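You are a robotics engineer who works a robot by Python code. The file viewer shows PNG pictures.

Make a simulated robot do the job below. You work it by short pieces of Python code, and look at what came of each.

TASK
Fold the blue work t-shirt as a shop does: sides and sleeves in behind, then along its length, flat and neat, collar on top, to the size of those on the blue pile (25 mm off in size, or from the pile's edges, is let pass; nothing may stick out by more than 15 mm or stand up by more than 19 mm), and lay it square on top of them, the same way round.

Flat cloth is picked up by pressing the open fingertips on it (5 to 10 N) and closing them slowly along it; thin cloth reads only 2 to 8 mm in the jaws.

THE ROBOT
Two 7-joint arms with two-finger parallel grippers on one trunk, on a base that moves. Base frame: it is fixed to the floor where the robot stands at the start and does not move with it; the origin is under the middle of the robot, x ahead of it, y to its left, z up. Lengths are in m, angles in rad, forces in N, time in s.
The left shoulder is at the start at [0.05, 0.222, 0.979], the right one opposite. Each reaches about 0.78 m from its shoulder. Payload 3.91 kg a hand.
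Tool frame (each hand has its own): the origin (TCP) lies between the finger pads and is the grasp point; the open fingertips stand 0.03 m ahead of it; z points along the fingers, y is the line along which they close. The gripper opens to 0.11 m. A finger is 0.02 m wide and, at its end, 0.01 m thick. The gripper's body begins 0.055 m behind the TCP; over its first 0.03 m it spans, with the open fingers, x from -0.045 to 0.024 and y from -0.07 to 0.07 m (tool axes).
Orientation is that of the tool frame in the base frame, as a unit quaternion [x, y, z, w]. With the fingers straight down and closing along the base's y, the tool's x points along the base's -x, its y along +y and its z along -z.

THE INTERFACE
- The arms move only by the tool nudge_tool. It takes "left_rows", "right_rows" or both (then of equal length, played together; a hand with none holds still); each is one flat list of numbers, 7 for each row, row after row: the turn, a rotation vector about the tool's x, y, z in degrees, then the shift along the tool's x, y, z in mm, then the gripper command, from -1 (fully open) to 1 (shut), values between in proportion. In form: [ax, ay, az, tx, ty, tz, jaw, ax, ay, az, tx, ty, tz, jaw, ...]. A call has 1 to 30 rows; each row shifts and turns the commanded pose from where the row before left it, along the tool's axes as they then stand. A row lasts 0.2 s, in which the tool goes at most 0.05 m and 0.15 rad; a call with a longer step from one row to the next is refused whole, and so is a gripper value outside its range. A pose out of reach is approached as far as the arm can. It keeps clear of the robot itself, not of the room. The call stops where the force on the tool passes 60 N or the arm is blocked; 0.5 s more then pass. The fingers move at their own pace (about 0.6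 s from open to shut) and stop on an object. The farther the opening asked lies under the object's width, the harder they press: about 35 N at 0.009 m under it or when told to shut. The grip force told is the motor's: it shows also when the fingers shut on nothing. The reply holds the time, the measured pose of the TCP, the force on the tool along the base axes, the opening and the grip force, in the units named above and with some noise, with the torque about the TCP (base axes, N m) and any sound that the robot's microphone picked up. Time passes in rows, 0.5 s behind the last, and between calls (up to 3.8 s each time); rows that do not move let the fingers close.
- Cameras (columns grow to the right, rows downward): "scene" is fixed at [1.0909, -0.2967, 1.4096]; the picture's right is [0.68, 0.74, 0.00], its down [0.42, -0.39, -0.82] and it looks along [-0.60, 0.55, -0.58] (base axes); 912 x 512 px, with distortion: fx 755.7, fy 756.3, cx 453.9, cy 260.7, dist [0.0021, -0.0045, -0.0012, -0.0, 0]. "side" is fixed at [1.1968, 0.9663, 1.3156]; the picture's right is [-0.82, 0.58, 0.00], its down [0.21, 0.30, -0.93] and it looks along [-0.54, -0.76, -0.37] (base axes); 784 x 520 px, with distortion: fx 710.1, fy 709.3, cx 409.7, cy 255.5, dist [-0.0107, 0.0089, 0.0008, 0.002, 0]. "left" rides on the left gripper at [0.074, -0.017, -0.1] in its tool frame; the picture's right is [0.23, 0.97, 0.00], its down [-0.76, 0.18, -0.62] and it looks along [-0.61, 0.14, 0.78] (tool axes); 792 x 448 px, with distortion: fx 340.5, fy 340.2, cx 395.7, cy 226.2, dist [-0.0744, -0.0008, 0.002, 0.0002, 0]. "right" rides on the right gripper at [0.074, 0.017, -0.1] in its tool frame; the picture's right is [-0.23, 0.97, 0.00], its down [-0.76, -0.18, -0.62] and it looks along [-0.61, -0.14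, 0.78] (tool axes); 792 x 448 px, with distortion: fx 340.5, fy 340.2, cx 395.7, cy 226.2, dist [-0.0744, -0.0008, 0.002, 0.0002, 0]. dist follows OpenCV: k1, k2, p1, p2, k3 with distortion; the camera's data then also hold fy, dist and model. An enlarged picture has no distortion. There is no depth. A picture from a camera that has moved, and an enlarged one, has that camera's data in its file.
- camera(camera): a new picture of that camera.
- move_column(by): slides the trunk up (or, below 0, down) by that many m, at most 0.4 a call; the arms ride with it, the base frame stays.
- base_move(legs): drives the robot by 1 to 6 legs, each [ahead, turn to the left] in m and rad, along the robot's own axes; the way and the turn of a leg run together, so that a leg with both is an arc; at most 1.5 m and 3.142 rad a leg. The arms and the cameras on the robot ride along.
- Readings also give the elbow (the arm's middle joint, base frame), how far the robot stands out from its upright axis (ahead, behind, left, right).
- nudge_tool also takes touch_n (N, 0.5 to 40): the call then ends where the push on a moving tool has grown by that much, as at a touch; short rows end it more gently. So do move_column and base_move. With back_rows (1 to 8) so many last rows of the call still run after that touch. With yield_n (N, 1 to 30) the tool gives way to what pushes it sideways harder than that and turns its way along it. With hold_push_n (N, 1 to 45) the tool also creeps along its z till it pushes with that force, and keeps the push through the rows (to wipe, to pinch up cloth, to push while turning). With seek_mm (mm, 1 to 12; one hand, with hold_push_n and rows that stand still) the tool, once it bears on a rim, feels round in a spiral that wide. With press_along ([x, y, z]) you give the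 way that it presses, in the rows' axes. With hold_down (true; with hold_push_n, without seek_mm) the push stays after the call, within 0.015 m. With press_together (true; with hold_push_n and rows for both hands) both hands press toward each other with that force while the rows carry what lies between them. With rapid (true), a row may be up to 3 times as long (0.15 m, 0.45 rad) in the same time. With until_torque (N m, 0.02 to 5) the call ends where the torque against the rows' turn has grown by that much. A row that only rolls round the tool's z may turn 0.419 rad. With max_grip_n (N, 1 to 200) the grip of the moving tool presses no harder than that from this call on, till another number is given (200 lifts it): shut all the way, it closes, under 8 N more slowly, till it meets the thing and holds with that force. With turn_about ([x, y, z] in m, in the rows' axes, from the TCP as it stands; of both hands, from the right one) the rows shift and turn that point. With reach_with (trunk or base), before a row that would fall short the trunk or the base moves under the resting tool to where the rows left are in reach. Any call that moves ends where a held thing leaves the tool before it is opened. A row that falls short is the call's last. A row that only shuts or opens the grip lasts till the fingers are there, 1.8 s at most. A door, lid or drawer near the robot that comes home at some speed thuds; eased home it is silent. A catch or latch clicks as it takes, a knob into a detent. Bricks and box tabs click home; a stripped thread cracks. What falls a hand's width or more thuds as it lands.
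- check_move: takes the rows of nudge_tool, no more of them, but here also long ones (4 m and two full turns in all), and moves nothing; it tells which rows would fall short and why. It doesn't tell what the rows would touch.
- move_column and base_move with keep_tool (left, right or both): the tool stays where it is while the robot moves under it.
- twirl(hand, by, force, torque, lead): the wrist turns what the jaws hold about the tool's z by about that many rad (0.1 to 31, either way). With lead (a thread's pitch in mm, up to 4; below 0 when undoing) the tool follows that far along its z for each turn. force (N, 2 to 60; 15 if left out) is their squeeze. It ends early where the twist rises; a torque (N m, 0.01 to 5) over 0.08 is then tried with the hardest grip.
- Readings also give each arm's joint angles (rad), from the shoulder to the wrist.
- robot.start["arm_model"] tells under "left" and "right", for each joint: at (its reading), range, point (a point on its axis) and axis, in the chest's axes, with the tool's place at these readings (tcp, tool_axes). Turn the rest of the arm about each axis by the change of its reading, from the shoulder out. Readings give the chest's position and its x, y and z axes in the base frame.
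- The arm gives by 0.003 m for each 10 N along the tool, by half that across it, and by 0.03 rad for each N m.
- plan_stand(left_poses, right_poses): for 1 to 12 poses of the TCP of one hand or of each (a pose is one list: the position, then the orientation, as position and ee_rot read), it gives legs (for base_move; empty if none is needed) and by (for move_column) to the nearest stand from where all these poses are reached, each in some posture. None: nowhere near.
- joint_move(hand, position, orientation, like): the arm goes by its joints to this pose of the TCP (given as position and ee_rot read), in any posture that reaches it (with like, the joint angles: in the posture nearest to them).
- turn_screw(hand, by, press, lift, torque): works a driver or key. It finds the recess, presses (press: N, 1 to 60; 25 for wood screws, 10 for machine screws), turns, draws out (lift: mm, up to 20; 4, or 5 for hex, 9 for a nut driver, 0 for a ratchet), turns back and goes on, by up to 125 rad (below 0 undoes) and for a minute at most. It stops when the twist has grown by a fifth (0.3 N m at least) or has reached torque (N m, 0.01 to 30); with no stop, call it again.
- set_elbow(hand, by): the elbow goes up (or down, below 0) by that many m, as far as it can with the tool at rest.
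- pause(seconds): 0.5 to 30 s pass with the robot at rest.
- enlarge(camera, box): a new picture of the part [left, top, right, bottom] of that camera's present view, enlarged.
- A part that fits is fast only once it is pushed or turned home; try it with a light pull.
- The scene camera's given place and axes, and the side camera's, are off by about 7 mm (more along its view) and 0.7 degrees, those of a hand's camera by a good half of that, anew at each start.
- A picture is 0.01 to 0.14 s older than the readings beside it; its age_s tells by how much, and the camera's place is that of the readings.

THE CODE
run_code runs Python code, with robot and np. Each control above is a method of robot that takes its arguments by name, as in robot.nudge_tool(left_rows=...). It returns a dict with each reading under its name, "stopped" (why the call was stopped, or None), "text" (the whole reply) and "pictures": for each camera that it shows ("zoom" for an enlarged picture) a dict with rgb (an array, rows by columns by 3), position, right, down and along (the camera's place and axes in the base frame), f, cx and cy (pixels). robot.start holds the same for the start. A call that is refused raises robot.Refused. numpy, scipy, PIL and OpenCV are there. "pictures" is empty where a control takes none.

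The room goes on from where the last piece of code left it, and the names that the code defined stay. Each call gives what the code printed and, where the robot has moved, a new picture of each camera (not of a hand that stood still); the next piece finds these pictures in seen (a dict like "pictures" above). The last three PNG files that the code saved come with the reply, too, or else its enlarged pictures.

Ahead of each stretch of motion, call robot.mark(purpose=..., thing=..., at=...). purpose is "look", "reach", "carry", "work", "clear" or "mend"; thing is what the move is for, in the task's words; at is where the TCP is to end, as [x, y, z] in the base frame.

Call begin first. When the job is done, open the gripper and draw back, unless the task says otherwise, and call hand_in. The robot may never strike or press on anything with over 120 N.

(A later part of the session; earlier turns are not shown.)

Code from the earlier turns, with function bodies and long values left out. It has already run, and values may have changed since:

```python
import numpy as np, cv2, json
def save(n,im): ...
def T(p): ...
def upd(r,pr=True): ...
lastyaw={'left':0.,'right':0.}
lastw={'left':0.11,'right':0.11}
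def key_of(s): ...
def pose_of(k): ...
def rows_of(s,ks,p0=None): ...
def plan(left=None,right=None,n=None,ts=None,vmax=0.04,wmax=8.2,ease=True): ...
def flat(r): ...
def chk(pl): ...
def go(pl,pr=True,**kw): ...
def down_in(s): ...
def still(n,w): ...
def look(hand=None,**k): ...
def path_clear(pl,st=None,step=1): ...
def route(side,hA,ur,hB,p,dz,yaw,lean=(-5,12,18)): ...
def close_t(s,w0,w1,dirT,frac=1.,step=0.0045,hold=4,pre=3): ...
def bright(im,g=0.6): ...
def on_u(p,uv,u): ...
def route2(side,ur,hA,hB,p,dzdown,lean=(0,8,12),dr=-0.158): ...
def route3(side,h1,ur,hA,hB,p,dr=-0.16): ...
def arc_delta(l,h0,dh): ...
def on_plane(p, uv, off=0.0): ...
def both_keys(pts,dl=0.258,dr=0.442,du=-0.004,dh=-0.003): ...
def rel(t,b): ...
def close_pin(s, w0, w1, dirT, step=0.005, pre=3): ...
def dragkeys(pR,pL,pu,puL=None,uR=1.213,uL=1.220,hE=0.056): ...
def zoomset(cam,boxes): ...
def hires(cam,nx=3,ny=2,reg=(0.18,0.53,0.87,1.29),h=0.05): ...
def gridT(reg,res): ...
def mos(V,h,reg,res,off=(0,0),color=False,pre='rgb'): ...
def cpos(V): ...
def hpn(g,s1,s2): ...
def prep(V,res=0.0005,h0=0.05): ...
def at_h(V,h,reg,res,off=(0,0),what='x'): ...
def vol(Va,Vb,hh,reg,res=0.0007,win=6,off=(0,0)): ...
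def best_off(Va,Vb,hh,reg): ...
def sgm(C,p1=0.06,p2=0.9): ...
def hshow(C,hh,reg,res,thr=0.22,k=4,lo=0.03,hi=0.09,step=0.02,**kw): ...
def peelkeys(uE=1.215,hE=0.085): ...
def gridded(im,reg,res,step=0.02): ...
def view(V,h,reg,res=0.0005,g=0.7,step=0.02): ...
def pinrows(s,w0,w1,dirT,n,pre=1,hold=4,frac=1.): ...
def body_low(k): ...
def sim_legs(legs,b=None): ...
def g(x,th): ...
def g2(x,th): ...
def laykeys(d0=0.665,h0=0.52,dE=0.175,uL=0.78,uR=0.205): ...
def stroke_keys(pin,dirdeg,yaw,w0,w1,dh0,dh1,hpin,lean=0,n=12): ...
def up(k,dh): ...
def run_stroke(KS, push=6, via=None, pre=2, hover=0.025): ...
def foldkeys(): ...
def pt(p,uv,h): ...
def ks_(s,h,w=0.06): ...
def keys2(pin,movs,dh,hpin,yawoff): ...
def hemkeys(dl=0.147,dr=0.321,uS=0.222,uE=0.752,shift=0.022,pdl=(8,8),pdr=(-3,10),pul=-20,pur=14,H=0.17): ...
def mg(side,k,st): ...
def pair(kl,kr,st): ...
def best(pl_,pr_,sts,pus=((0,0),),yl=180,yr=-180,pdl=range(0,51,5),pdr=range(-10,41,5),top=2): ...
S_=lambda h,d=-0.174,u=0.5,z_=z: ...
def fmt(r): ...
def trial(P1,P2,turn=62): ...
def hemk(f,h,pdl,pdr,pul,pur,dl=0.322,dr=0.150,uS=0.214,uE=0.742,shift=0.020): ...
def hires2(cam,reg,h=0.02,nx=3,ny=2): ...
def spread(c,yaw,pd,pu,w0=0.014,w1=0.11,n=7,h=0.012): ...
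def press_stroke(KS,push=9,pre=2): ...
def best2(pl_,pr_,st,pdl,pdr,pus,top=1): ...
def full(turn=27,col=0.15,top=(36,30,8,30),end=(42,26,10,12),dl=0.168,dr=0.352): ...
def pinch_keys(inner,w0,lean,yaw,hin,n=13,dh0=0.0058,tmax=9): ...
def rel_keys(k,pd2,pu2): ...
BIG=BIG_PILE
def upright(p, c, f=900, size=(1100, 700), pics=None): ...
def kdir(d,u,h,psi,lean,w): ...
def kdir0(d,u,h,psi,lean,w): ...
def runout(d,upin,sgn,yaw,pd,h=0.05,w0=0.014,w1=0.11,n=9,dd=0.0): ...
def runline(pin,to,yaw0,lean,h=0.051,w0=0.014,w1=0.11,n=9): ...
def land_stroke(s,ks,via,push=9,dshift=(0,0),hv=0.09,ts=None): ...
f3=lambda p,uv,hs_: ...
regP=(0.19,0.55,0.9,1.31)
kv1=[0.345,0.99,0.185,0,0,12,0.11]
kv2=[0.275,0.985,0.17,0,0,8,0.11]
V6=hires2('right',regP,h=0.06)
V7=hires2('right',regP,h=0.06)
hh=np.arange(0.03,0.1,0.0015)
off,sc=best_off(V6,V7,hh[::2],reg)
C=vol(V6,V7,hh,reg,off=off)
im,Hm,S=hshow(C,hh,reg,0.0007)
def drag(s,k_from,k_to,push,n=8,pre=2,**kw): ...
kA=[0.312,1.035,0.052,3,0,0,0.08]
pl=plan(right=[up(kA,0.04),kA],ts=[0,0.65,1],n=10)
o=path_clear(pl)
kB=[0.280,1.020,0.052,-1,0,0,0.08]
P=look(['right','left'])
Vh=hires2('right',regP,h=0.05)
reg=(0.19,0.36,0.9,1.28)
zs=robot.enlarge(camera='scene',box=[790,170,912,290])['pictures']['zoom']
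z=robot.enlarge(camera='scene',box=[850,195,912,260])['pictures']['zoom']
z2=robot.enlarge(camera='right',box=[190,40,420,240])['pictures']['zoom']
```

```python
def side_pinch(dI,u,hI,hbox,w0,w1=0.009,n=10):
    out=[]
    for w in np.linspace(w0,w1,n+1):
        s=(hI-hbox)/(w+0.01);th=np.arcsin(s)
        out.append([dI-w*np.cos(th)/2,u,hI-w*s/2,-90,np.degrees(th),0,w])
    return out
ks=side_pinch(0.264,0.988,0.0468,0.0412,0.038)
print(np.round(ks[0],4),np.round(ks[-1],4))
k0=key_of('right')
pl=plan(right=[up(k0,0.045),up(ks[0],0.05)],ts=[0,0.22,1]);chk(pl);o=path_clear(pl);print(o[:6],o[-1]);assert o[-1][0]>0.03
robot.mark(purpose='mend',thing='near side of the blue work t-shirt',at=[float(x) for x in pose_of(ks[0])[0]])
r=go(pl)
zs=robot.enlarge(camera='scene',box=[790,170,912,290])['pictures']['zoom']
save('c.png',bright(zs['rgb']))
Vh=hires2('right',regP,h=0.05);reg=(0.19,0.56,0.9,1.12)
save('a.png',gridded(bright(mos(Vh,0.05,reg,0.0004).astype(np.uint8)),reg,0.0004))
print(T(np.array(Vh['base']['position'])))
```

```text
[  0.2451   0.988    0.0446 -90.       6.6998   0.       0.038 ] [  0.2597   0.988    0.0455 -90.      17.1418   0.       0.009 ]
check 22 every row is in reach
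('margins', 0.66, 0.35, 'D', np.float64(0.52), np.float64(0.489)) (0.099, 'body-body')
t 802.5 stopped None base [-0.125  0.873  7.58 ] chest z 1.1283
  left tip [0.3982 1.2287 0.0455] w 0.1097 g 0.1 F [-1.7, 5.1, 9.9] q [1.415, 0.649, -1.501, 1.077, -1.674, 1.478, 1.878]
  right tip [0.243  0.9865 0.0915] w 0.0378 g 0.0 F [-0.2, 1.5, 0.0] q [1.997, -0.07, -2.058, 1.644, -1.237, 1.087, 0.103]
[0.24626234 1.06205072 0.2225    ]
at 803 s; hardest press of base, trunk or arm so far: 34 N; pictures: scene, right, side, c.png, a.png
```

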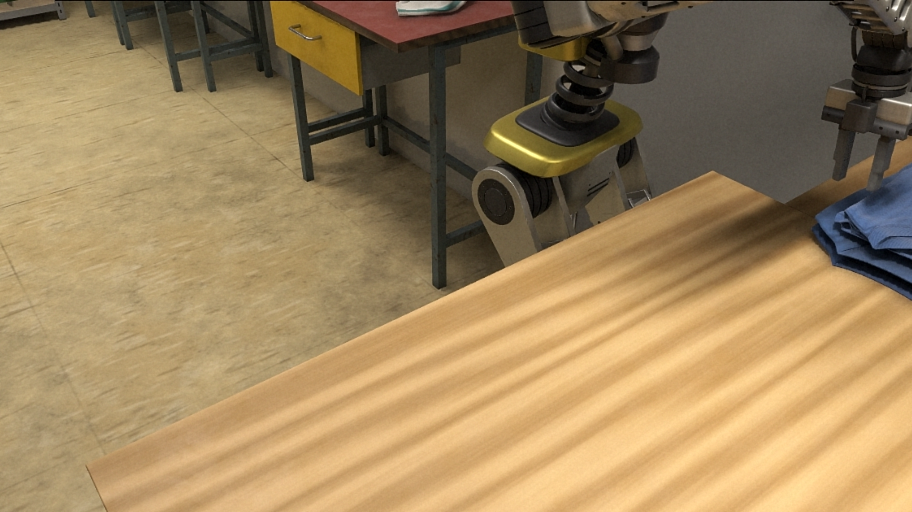

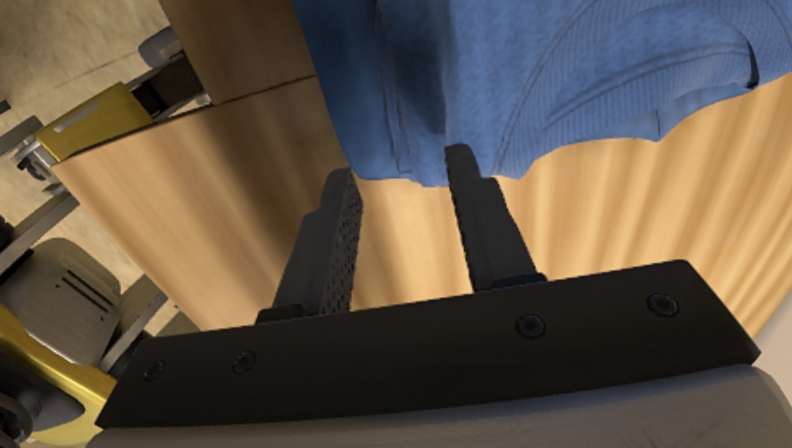

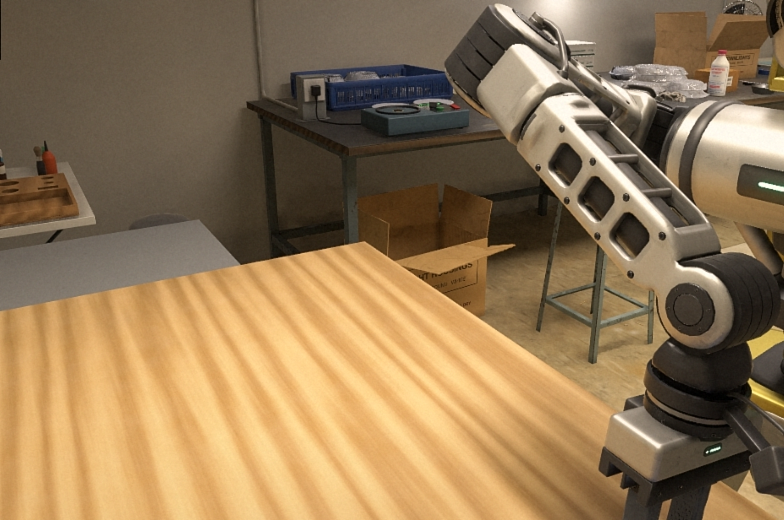

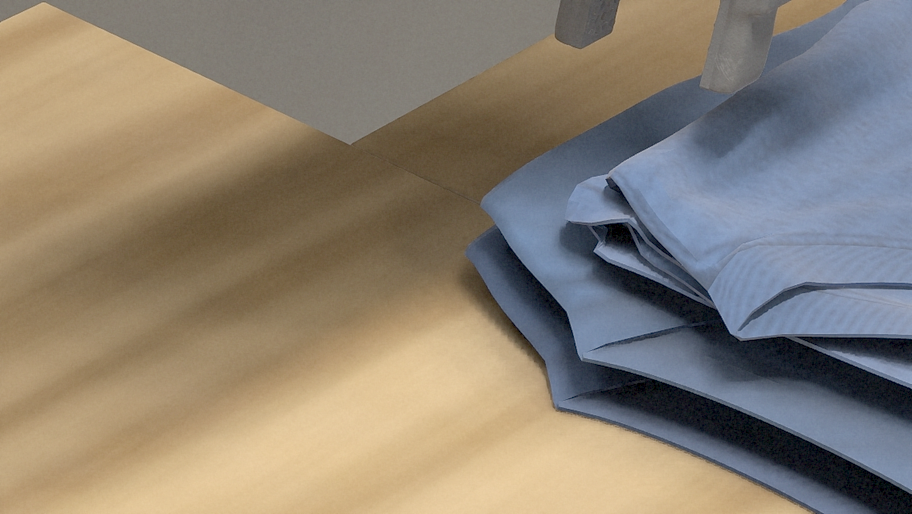

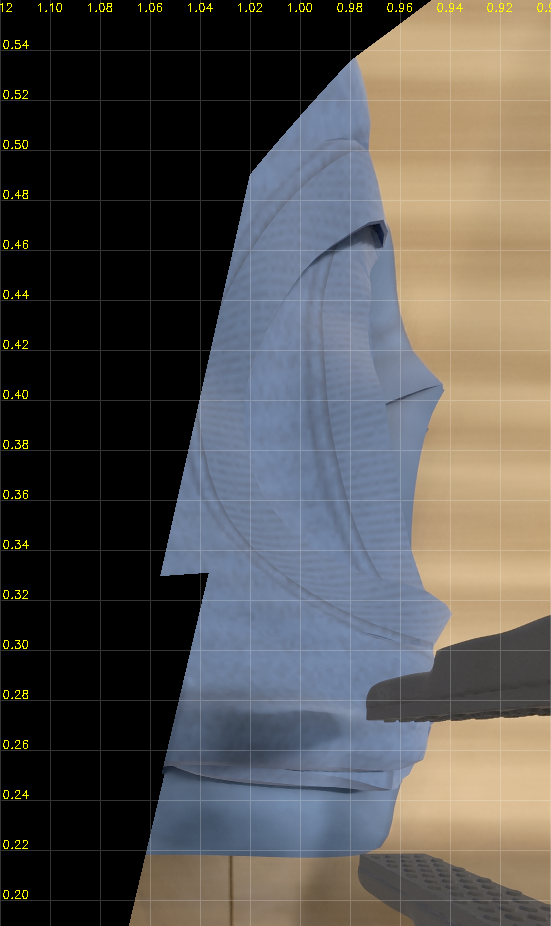

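```python
ks=side_pinch(0.267,0.990,0.0470,0.0414,0.038)
pl=plan(right=[up(ks[0],0.003)],n=6);r=go(pl)
pl=plan(right=[ks[0]],n=2);r=go(pl)
zs=robot.enlarge(camera='scene',box=[830,170,912,270])['pictures']['zoom']
save('c.png',bright(zs['rgb']))
```

```text
t 804.1 stopped None base [-0.125  0.873  7.58 ] chest z 1.1283
  left tip [0.3981 1.2288 0.0455] w 0.1097 g 0.0 F [-1.6, 5.1, 9.6] q [1.415, 0.649, -1.501, 1.077, -1.674, 1.478, 1.878]
  right tip [0.2483 0.9904 0.0487] w 0.0378 g 0.0 F [0.5, -0.6, 1.2] q [1.92, -0.113, -2.131, 1.618, -1.328, 1.005, 0.15]
t 804.8 stopped None base [-0.125  0.873  7.58 ] chest z 1.1283
  left tip [0.398  1.2287 0.0455] w 0.1097 g 0.1 F [-1.6, 5.1, 9.5] q [1.415, 0.649, -1.501, 1.077, -1.674, 1.478, 1.878]
  right tip [0.248  0.9899 0.0452] w 0.0378 g 0.8 F [0.2, 0.1, 4.1] q [1.915, -0.115, -2.136, 1.62, -1.337, 0.998, 0.157]
at 805 s; hardest press of base, trunk or arm so far: 34 N; pictures: scene, right, side, c.png
```

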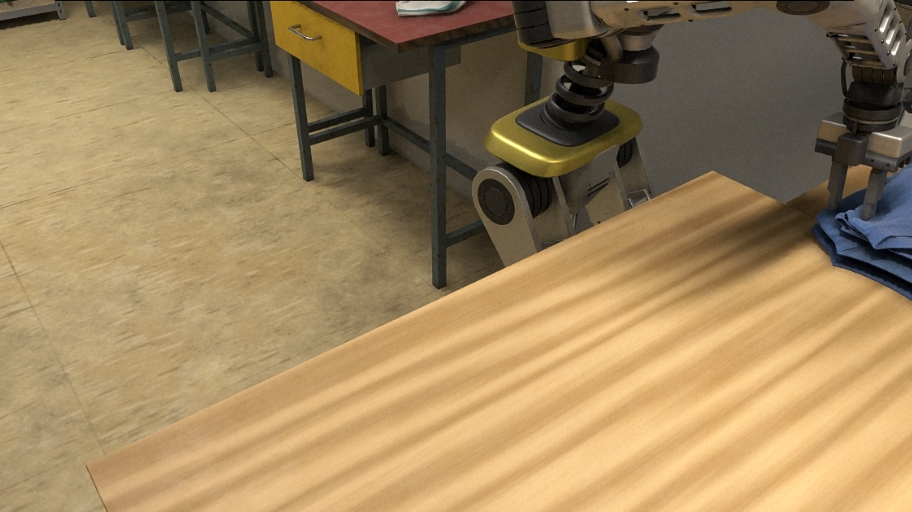

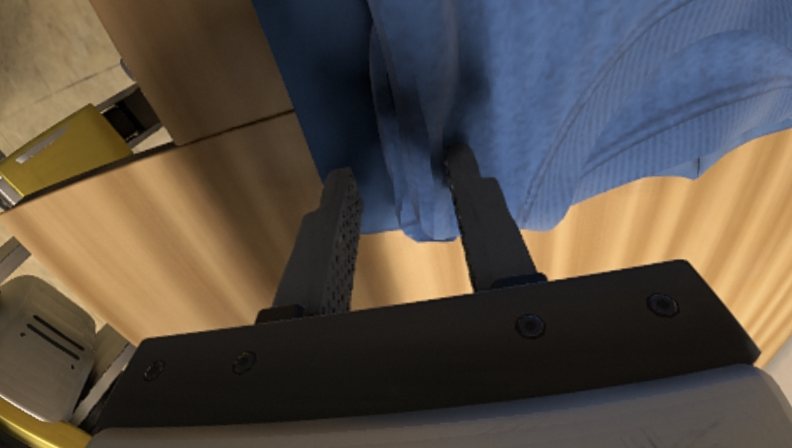

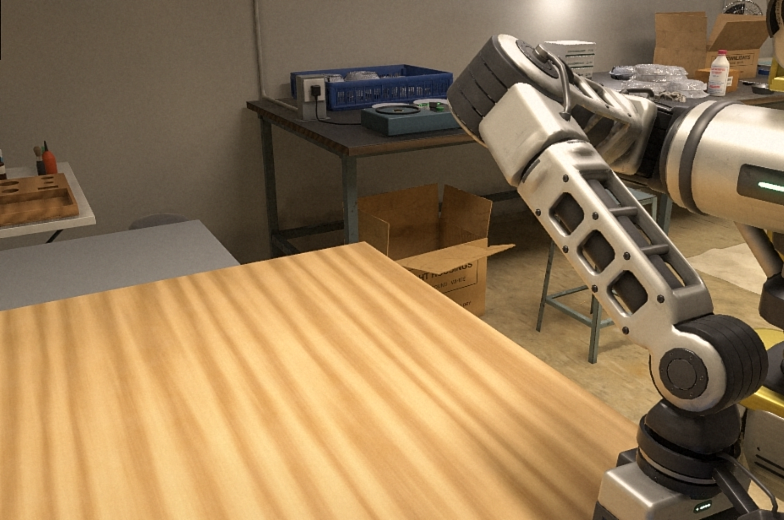

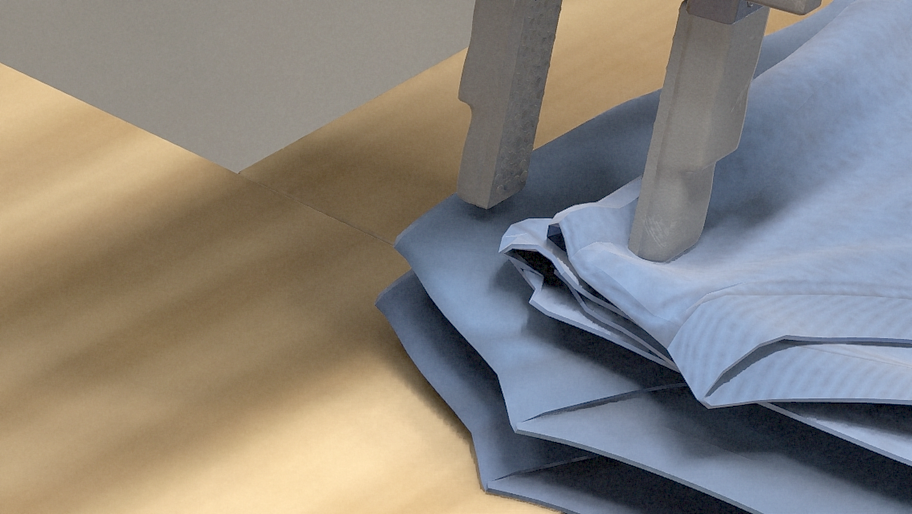

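```python
rows=flat(rows_of('right',ks[1:],pose_of(ks[0])))+flat([[0,0,0,0,0,0,1]]*4)
r=robot.nudge_tool(right_rows=rows);lastw['right']=0.0;upd(r)
zs=robot.enlarge(camera='scene',box=[830,170,912,270])['pictures']['zoom']
save('c.png',bright(zs['rgb']))
z=robot.enlarge(camera='right',box=[280,40,520,260])['pictures']['zoom'];save('b.png',bright(z['rgb']))
```

```text
t 808.7 stopped None base [-0.125  0.873  7.58 ] chest z 1.1284
  left tip [0.398  1.2288 0.0456] w 0.1097 g 0.0 F [-2.1, 5.1, 9.2] q [1.415, 0.648, -1.501, 1.077, -1.674, 1.48, 1.878]
  right tip [0.2626 0.9897 0.0464] w 0.004 g 34.8 F [-0.7, 0.1, 2.0] q [1.948, -0.155, -2.164, 1.686, -1.546, 0.998, 0.367]
at 809 s; hardest press of base, trunk or arm so far: 34 N; pictures: scene, right, side, c.png, b.png
```

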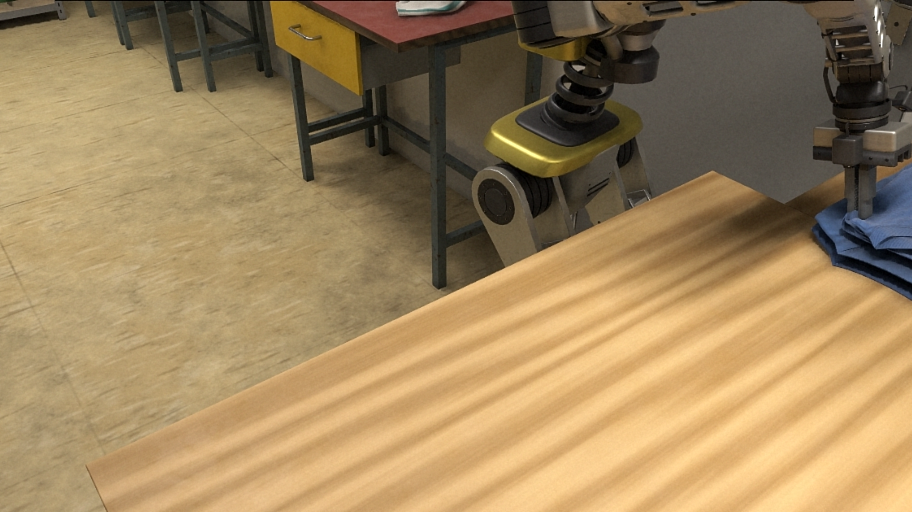

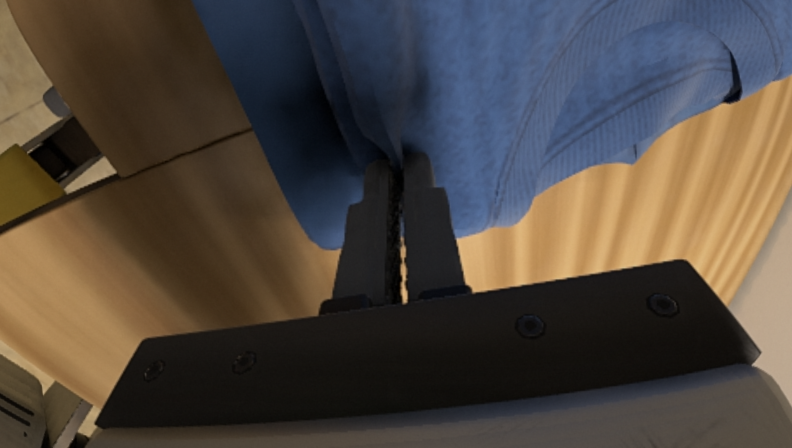

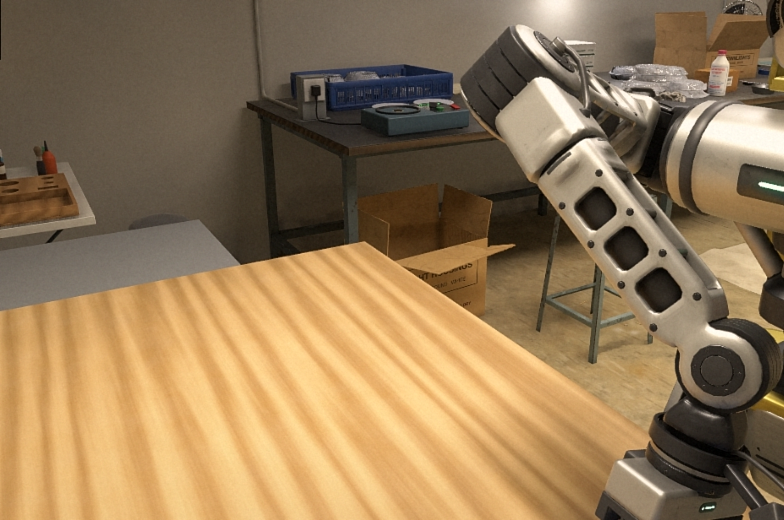

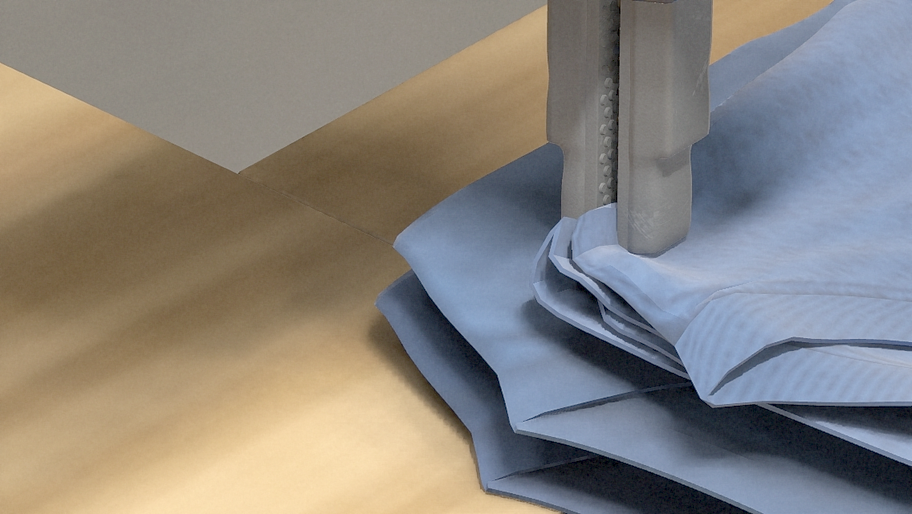

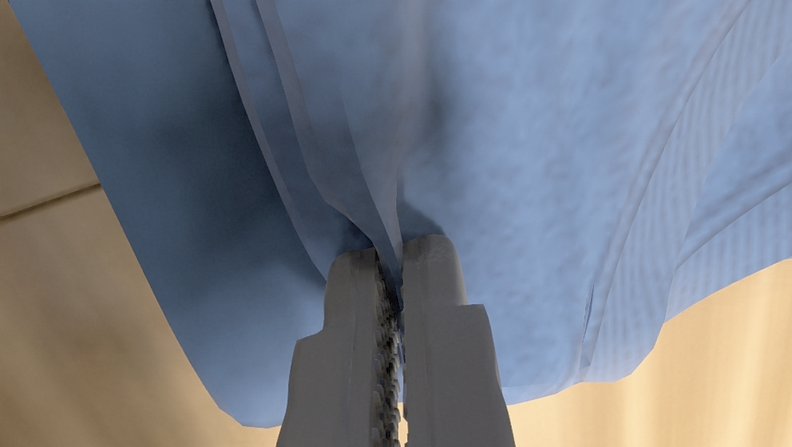

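```python
k0=key_of('right')
k1=list(k0);k1[0]-=0.008;k1[1]-=0.004;k1[2]+=0.014;k1[6]=0.0
robot.mark(purpose='mend',thing='near side of the blue work t-shirt',at=[float(x) for x in pose_of([0.231,0.976,0.05,-90,17,0,0])[0]])
pl=plan(right=[k1],n=4);r=go(pl)
zs=robot.enlarge(camera='scene',box=[830,170,912,270])['pictures']['zoom']
save('c.png',bright(zs['rgb']))
z=robot.enlarge(camera='right',box=[280,40,520,260])['pictures']['zoom'];save('b.png',bright(z['rgb']))
```

```text
t 810.0 stopped None base [-0.125  0.873  7.58 ] chest z 1.1284
  left tip [0.3981 1.2288 0.0456] w 0.1097 g 0.1 F [-2.3, 5.0, 9.4] q [1.415, 0.649, -1.501, 1.077, -1.674, 1.48, 1.878]
  right tip [0.2547 0.986  0.0591] w 0.004 g 34.9 F [0.0, -0.1, -1.2] q [1.983, -0.138, -2.14, 1.733, -1.534, 1.014, 0.382]
at 810 s; hardest press of base, trunk or arm so far: 34 N; pictures: scene, right, side, c.png, b.png
```

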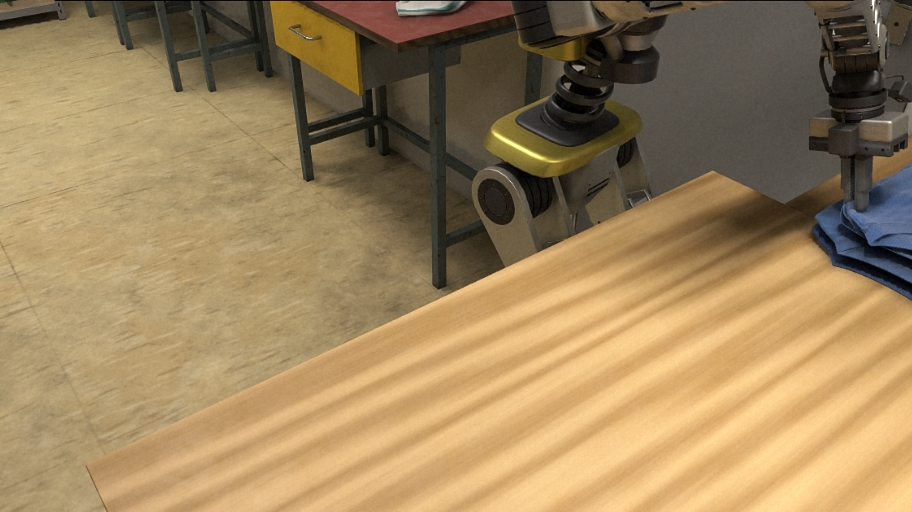

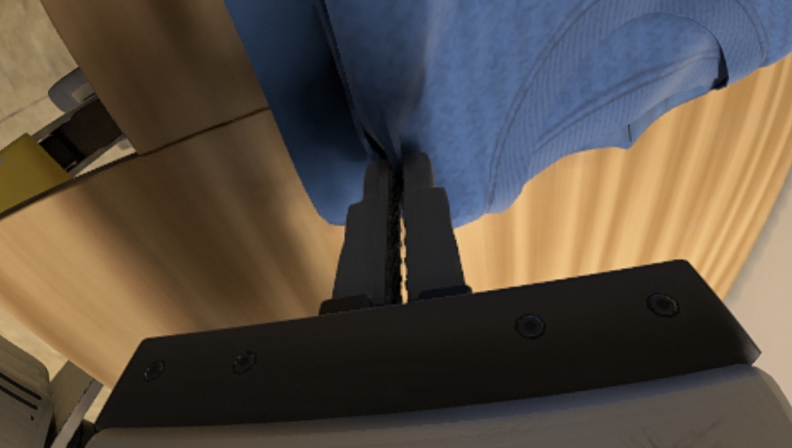

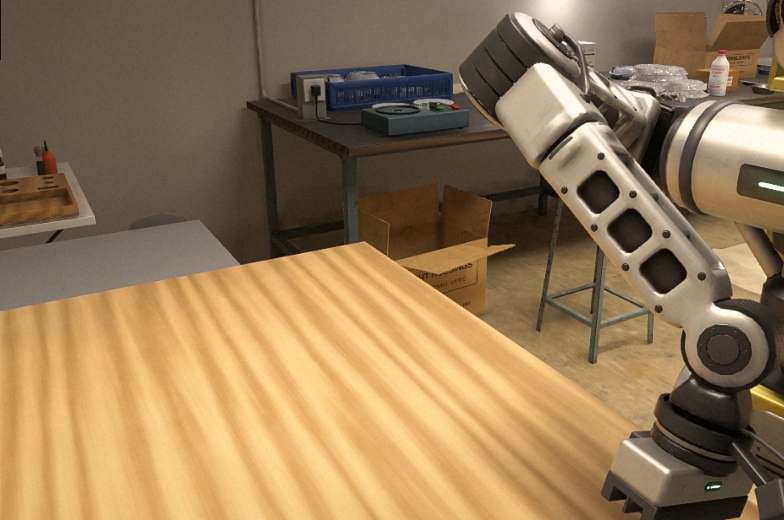

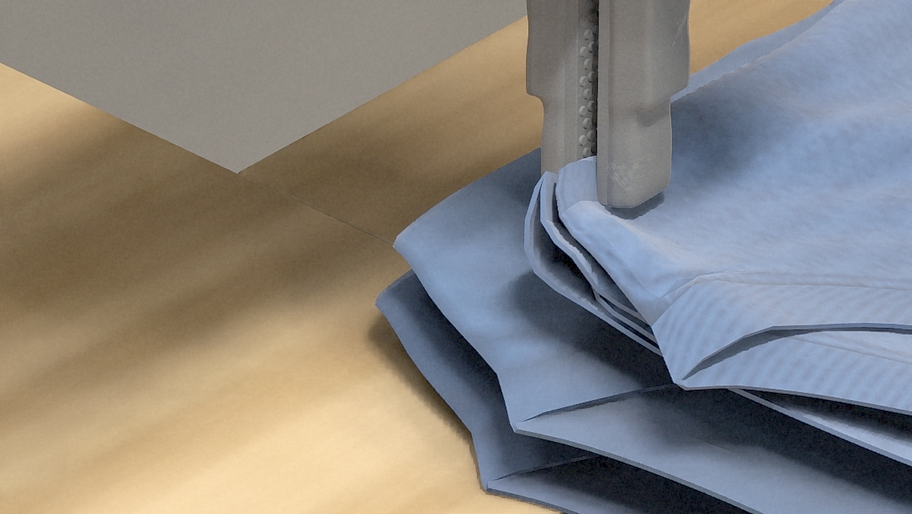

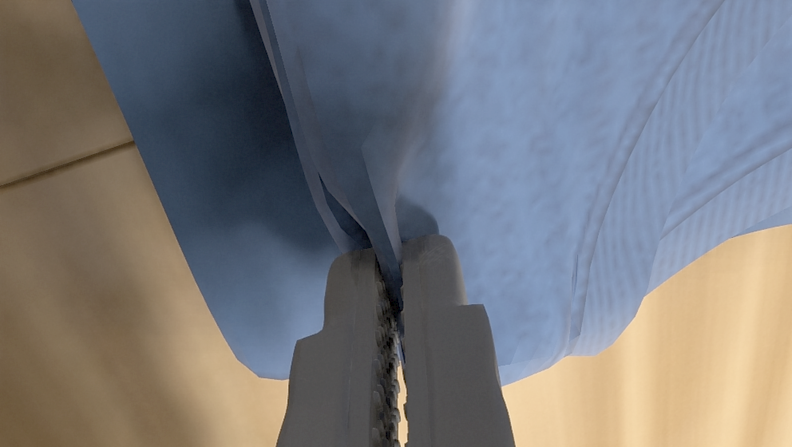

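```python
k2=[0.228,0.973,0.055,-95,17,1.5,0.0]
pl=plan(right=[k2],n=8);r=go(pl)
P=look(['right','left'])
zs=robot.enlarge(camera='scene',box=[790,170,912,290])['pictures']['zoom']
save('c.png',bright(zs['rgb']))
Vh=hires2('right',regP,h=0.05);reg=(0.19,0.56,0.9,1.12)
save('a.png',gridded(bright(mos(Vh,0.05,reg,0.0004).astype(np.uint8)),reg,0.0004))
save('b.png',bright(P['left']['rgb']))
```

```text
t 812.2 stopped None base [-0.125  0.873  7.58 ] chest z 1.1284
  left tip [0.398  1.2282 0.0456] w 0.1097 g 0.1 F [-2.7, 4.6, 9.7] q [1.415, 0.649, -1.501, 1.079, -1.672, 1.48, 1.878]
  right tip [0.2292 0.9739 0.0551] w 0.004 g 34.7 F [1.3, 2.0, 0.2] q [2.004, -0.113, -2.142, 1.861, -1.595, 0.979, 0.583]
at 812 s; hardest press of base, trunk or arm so far: 34 N; pictures: scene, right, side, c.png, a.png, b.png
```

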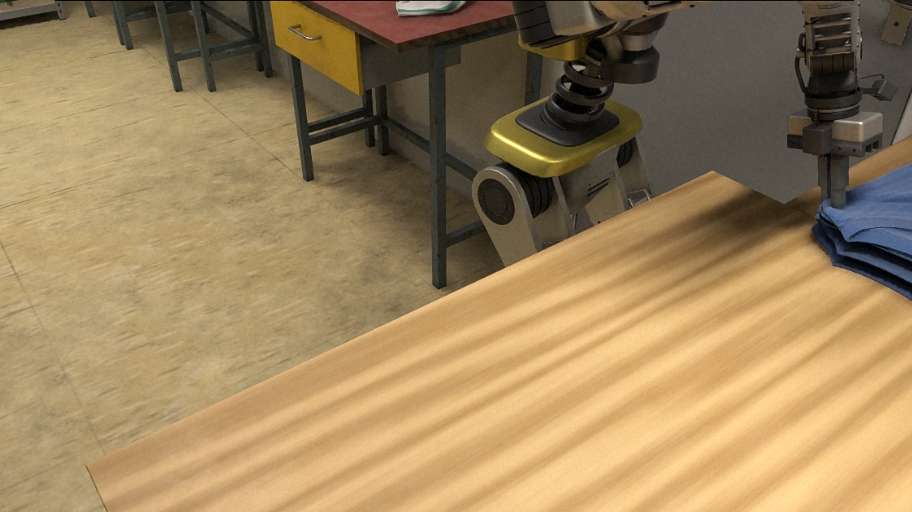

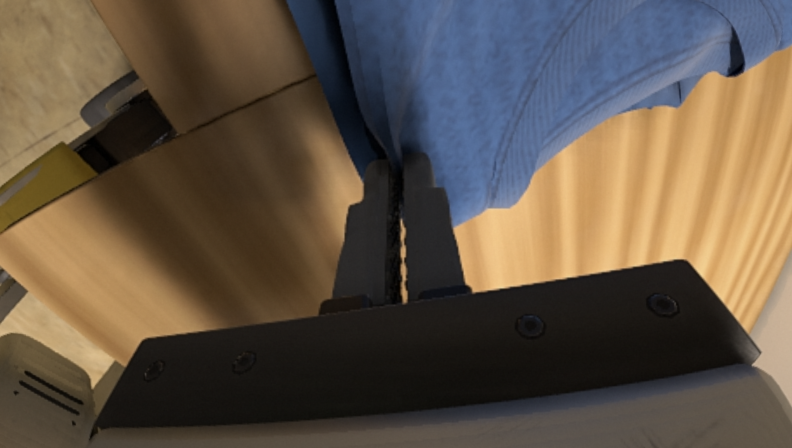

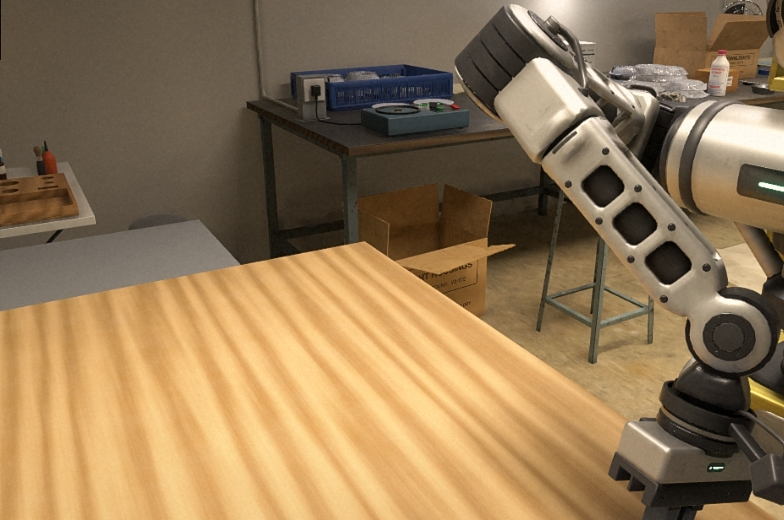

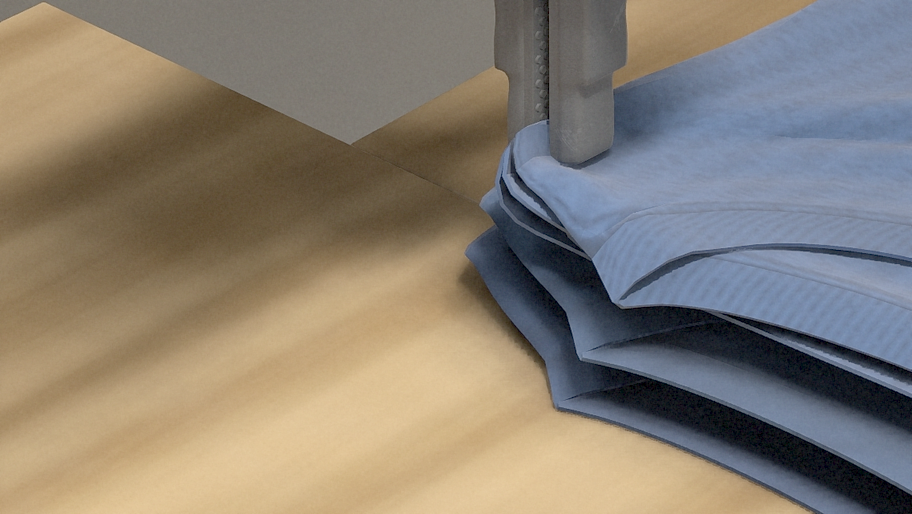

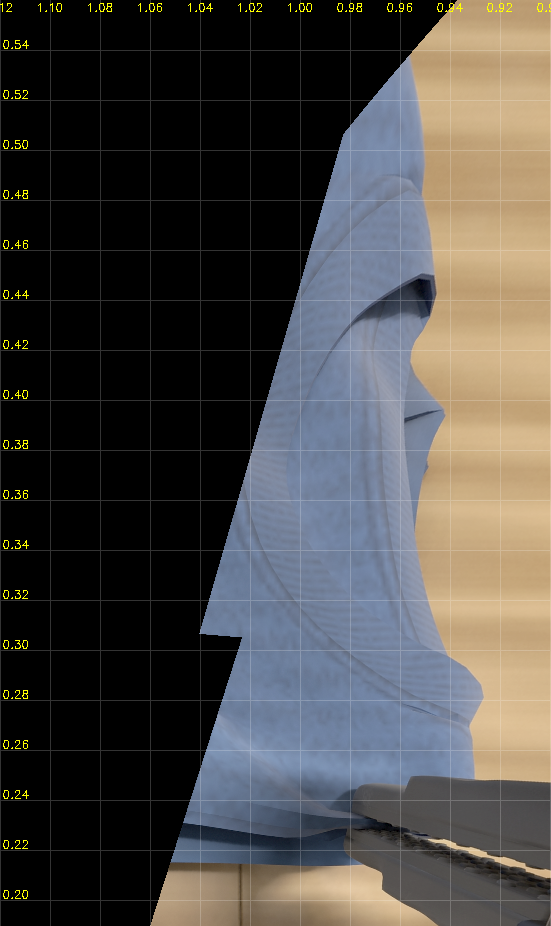

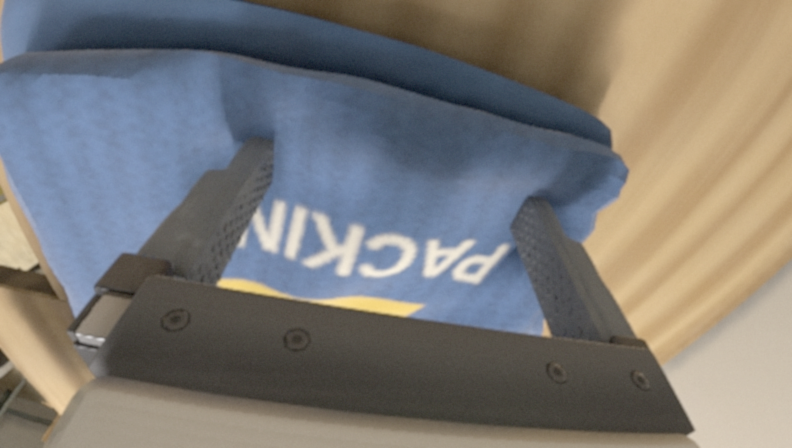

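```python
k3=[0.2285,0.975,0.0495,-94,17,1,0.0]
pl=plan(right=[k3],n=3);r=go(pl,pr=False)
k4=[0.2195,0.975,0.0495,-94,14,1,0.024]
k5=[0.198,0.975,0.0490,-93,12,0,0.03]
k6=[0.215,0.99,0.11,-92,6,8,0.06]
kv=[0.30,1.05,0.205,-90,0,22,0.11]
robot.mark(purpose='clear',thing='near side of the blue work t-shirt',at=[float(x) for x in pose_of(kv)[0]])
pl=plan(right=[k4],n=4,ease=False);p2=plan(right=[k4,k5],n=9,ts=[0,0.45,1],ease=False)
r=go(p2)
pl=plan(right=[k6,kv],ts=[0,0.35,1]);chk(pl);o=path_clear(pl);print(o[:6],o[-1]);assert o[-1][0]>0.03
r=go(pl)
V8=hires2('right',regP,h=0.06);reg=(0.19,0.56,0.89,1.30)
save('a.png',gridded(bright(mos(V8,0.056,reg,0.0004).astype(np.uint8)),reg,0.0004))
zs=robot.enlarge(camera='scene',box=[790,170,912,290])['pictures']['zoom']
save('c.png',bright(zs['rgb']))
P=look(['left']);save('b.png',bright(P['left']['rgb']))
```

```text
t 815.8 stopped None base [-0.125  0.873  7.58 ] chest z 1.1284
  left tip [0.3979 1.2283 0.0456] w 0.1097 g 0.0 F [-1.8, 5.1, 9.7] q [1.415, 0.651, -1.501, 1.08, -1.674, 1.478, 1.88]
  right tip [0.1966 0.9741 0.0486] w 0.0307 g 0.0 F [1.6, 0.6, -0.5] q [1.974, -0.134, -2.103, 1.866, -1.517, 1.012, 0.543]
check 7 every row is in reach
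('margins', 0.66, 0.51, 'D', np.float64(0.519), np.float64(0.471)) (0.115, 'wrist-cam')
t 817.6 stopped None base [-0.125  0.873  7.58 ] chest z 1.1286
  left tip [0.3976 1.2284 0.0457] w 0.1097 g 0.0 F [-1.1, 5.3, 8.1] q [1.414, 0.651, -1.501, 1.082, -1.674, 1.478, 1.881]
  right tip [0.2996 1.0504 0.2046] w 0.1097 g 0.0 F [-1.7, 1.0, 1.2] q [1.909, 0.084, -1.749, 1.386, -1.126, 1.122, -0.209]
at 818 s; hardest press of base, trunk or arm so far: 34 N; pictures: scene, right, side, a.png, c.png, b.png
```

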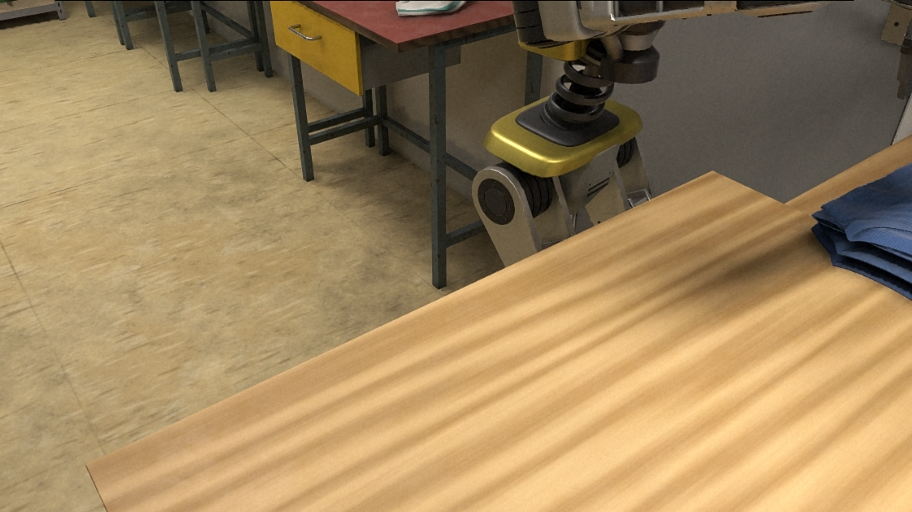

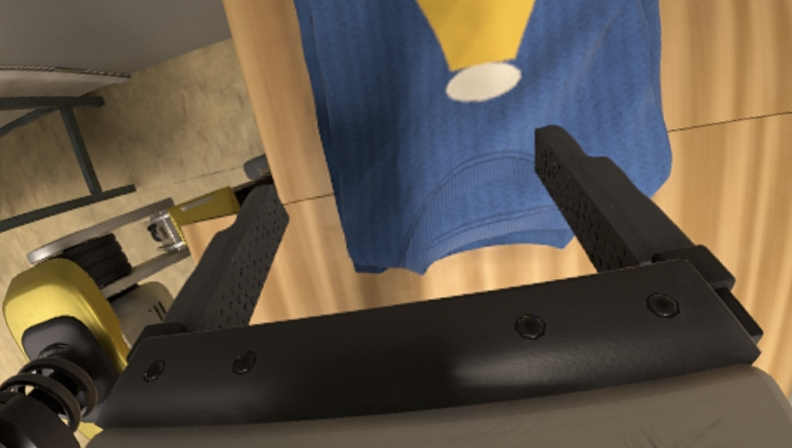

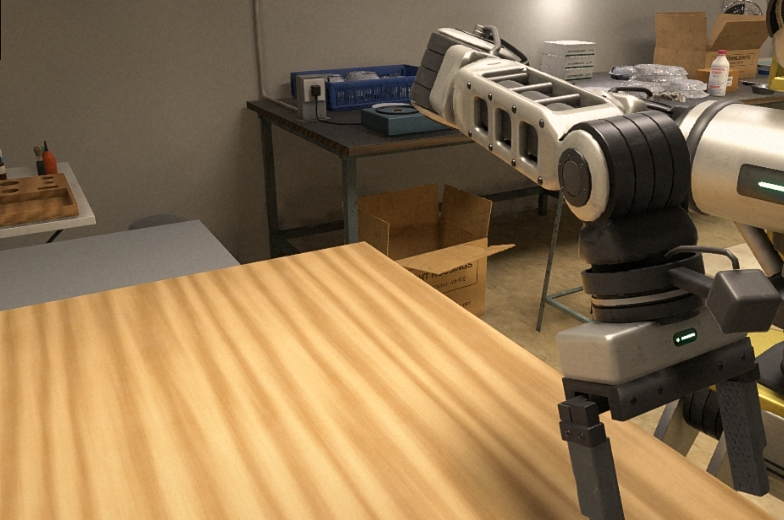

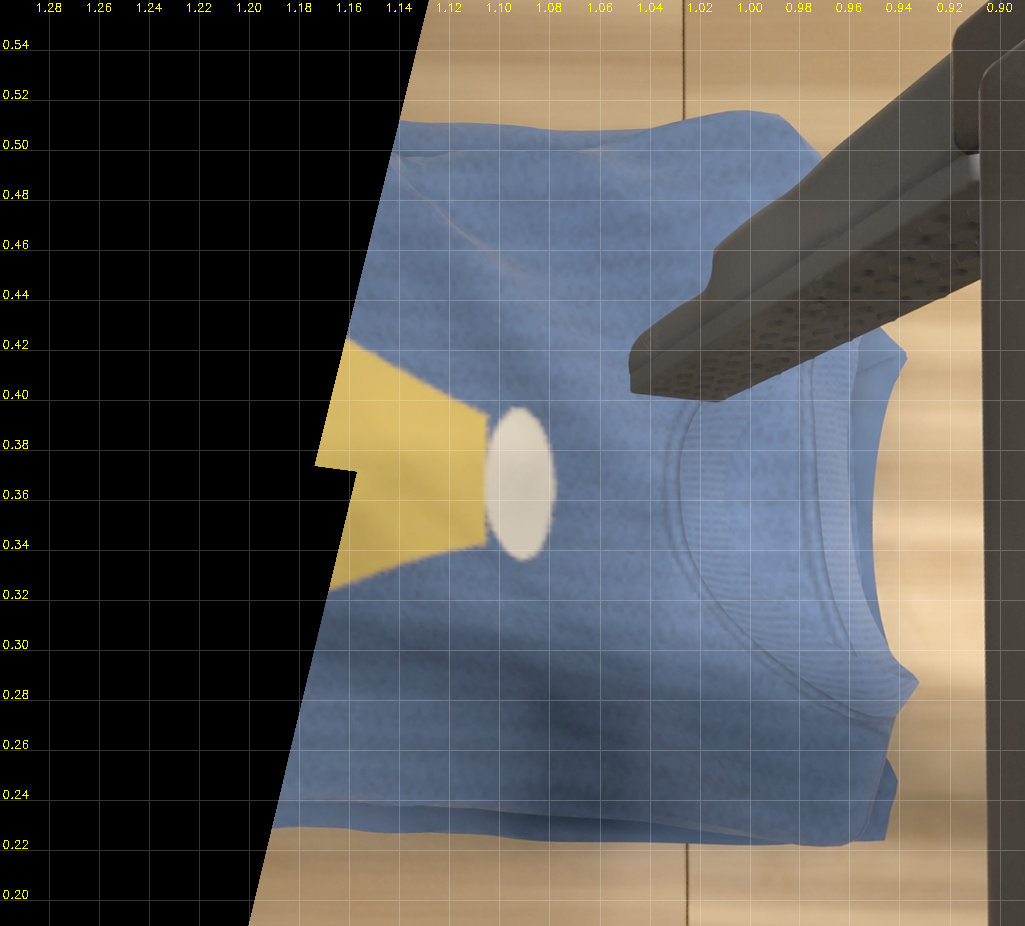

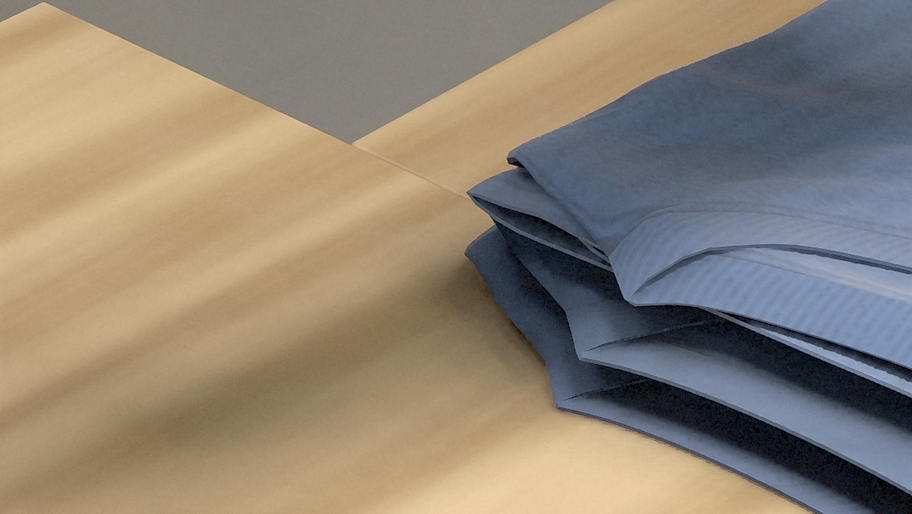

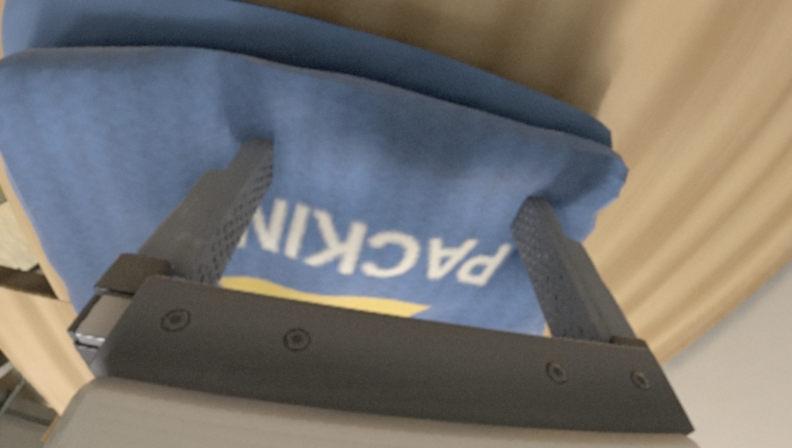

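```python
kv=[0.43,1.04,0.195,-90,0,25,0.11]
pl=plan(right=[kv],n=6);chk(pl);o=path_clear(pl);print(o[:6],o[-1]);assert o[-1][0]>0.03
robot.mark(purpose='reach',thing='far shoulder of the blue work t-shirt',at=[float(x) for x in pose_of(kv)[0]])
r=go(pl)
V9=hires2('right',regP,h=0.06);reg=(0.19,0.56,0.89,1.22)
save('a.png',gridded(bright(mos(V9,0.056,reg,0.0004).astype(np.uint8)),reg,0.0004))
hh=np.arange(0.02,0.1,0.0015);reg=(0.2,0.53,0.91,1.2)
prep(V8,h0=0.06);prep(V9,h0=0.06);off,sc=best_off(V8,V9,hh[::2],reg);print(off,sc)
C=vol(V8,V9,hh,reg,off=off);im,Hm,S=hshow(C,hh,reg,0.0007);save('b.png',im)
print(T(np.array(V9['base']['position'])),T(np.array(V8['base']['position'])))
```

```text
check 6 every row is in reach
('margins', 0.66, 0.36, 'D', np.float64(0.519), np.float64(0.56)) (0.105, 'wrist-cam')
t 819.2 stopped None base [-0.125  0.873  7.58 ] chest z 1.1286
  left tip [0.3977 1.2284 0.0456] w 0.1097 g 0.1 F [-1.8, 6.1, 8.7] q [1.415, 0.649, -1.501, 1.08, -1.674, 1.478, 1.881]
  right tip [0.4301 1.0399 0.195 ] w 0.1097 g 0.1 F [-0.9, 0.8, -1.2] q [1.742, -0.063, -1.688, 0.707, -1.082, 1.278, -0.707]
[-0.00011143 -0.00074168] [ 5  6  8 10 13 17 39 82 62 25 19 17 13  9  7  5  4]
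[0.4465596  1.05166204 0.3442    ] [0.31742769 1.07106306 0.3526    ]
at 819 s; hardest press of base, trunk or arm so far: 34 N; pictures: scene, right, side, a.png, b.png
```

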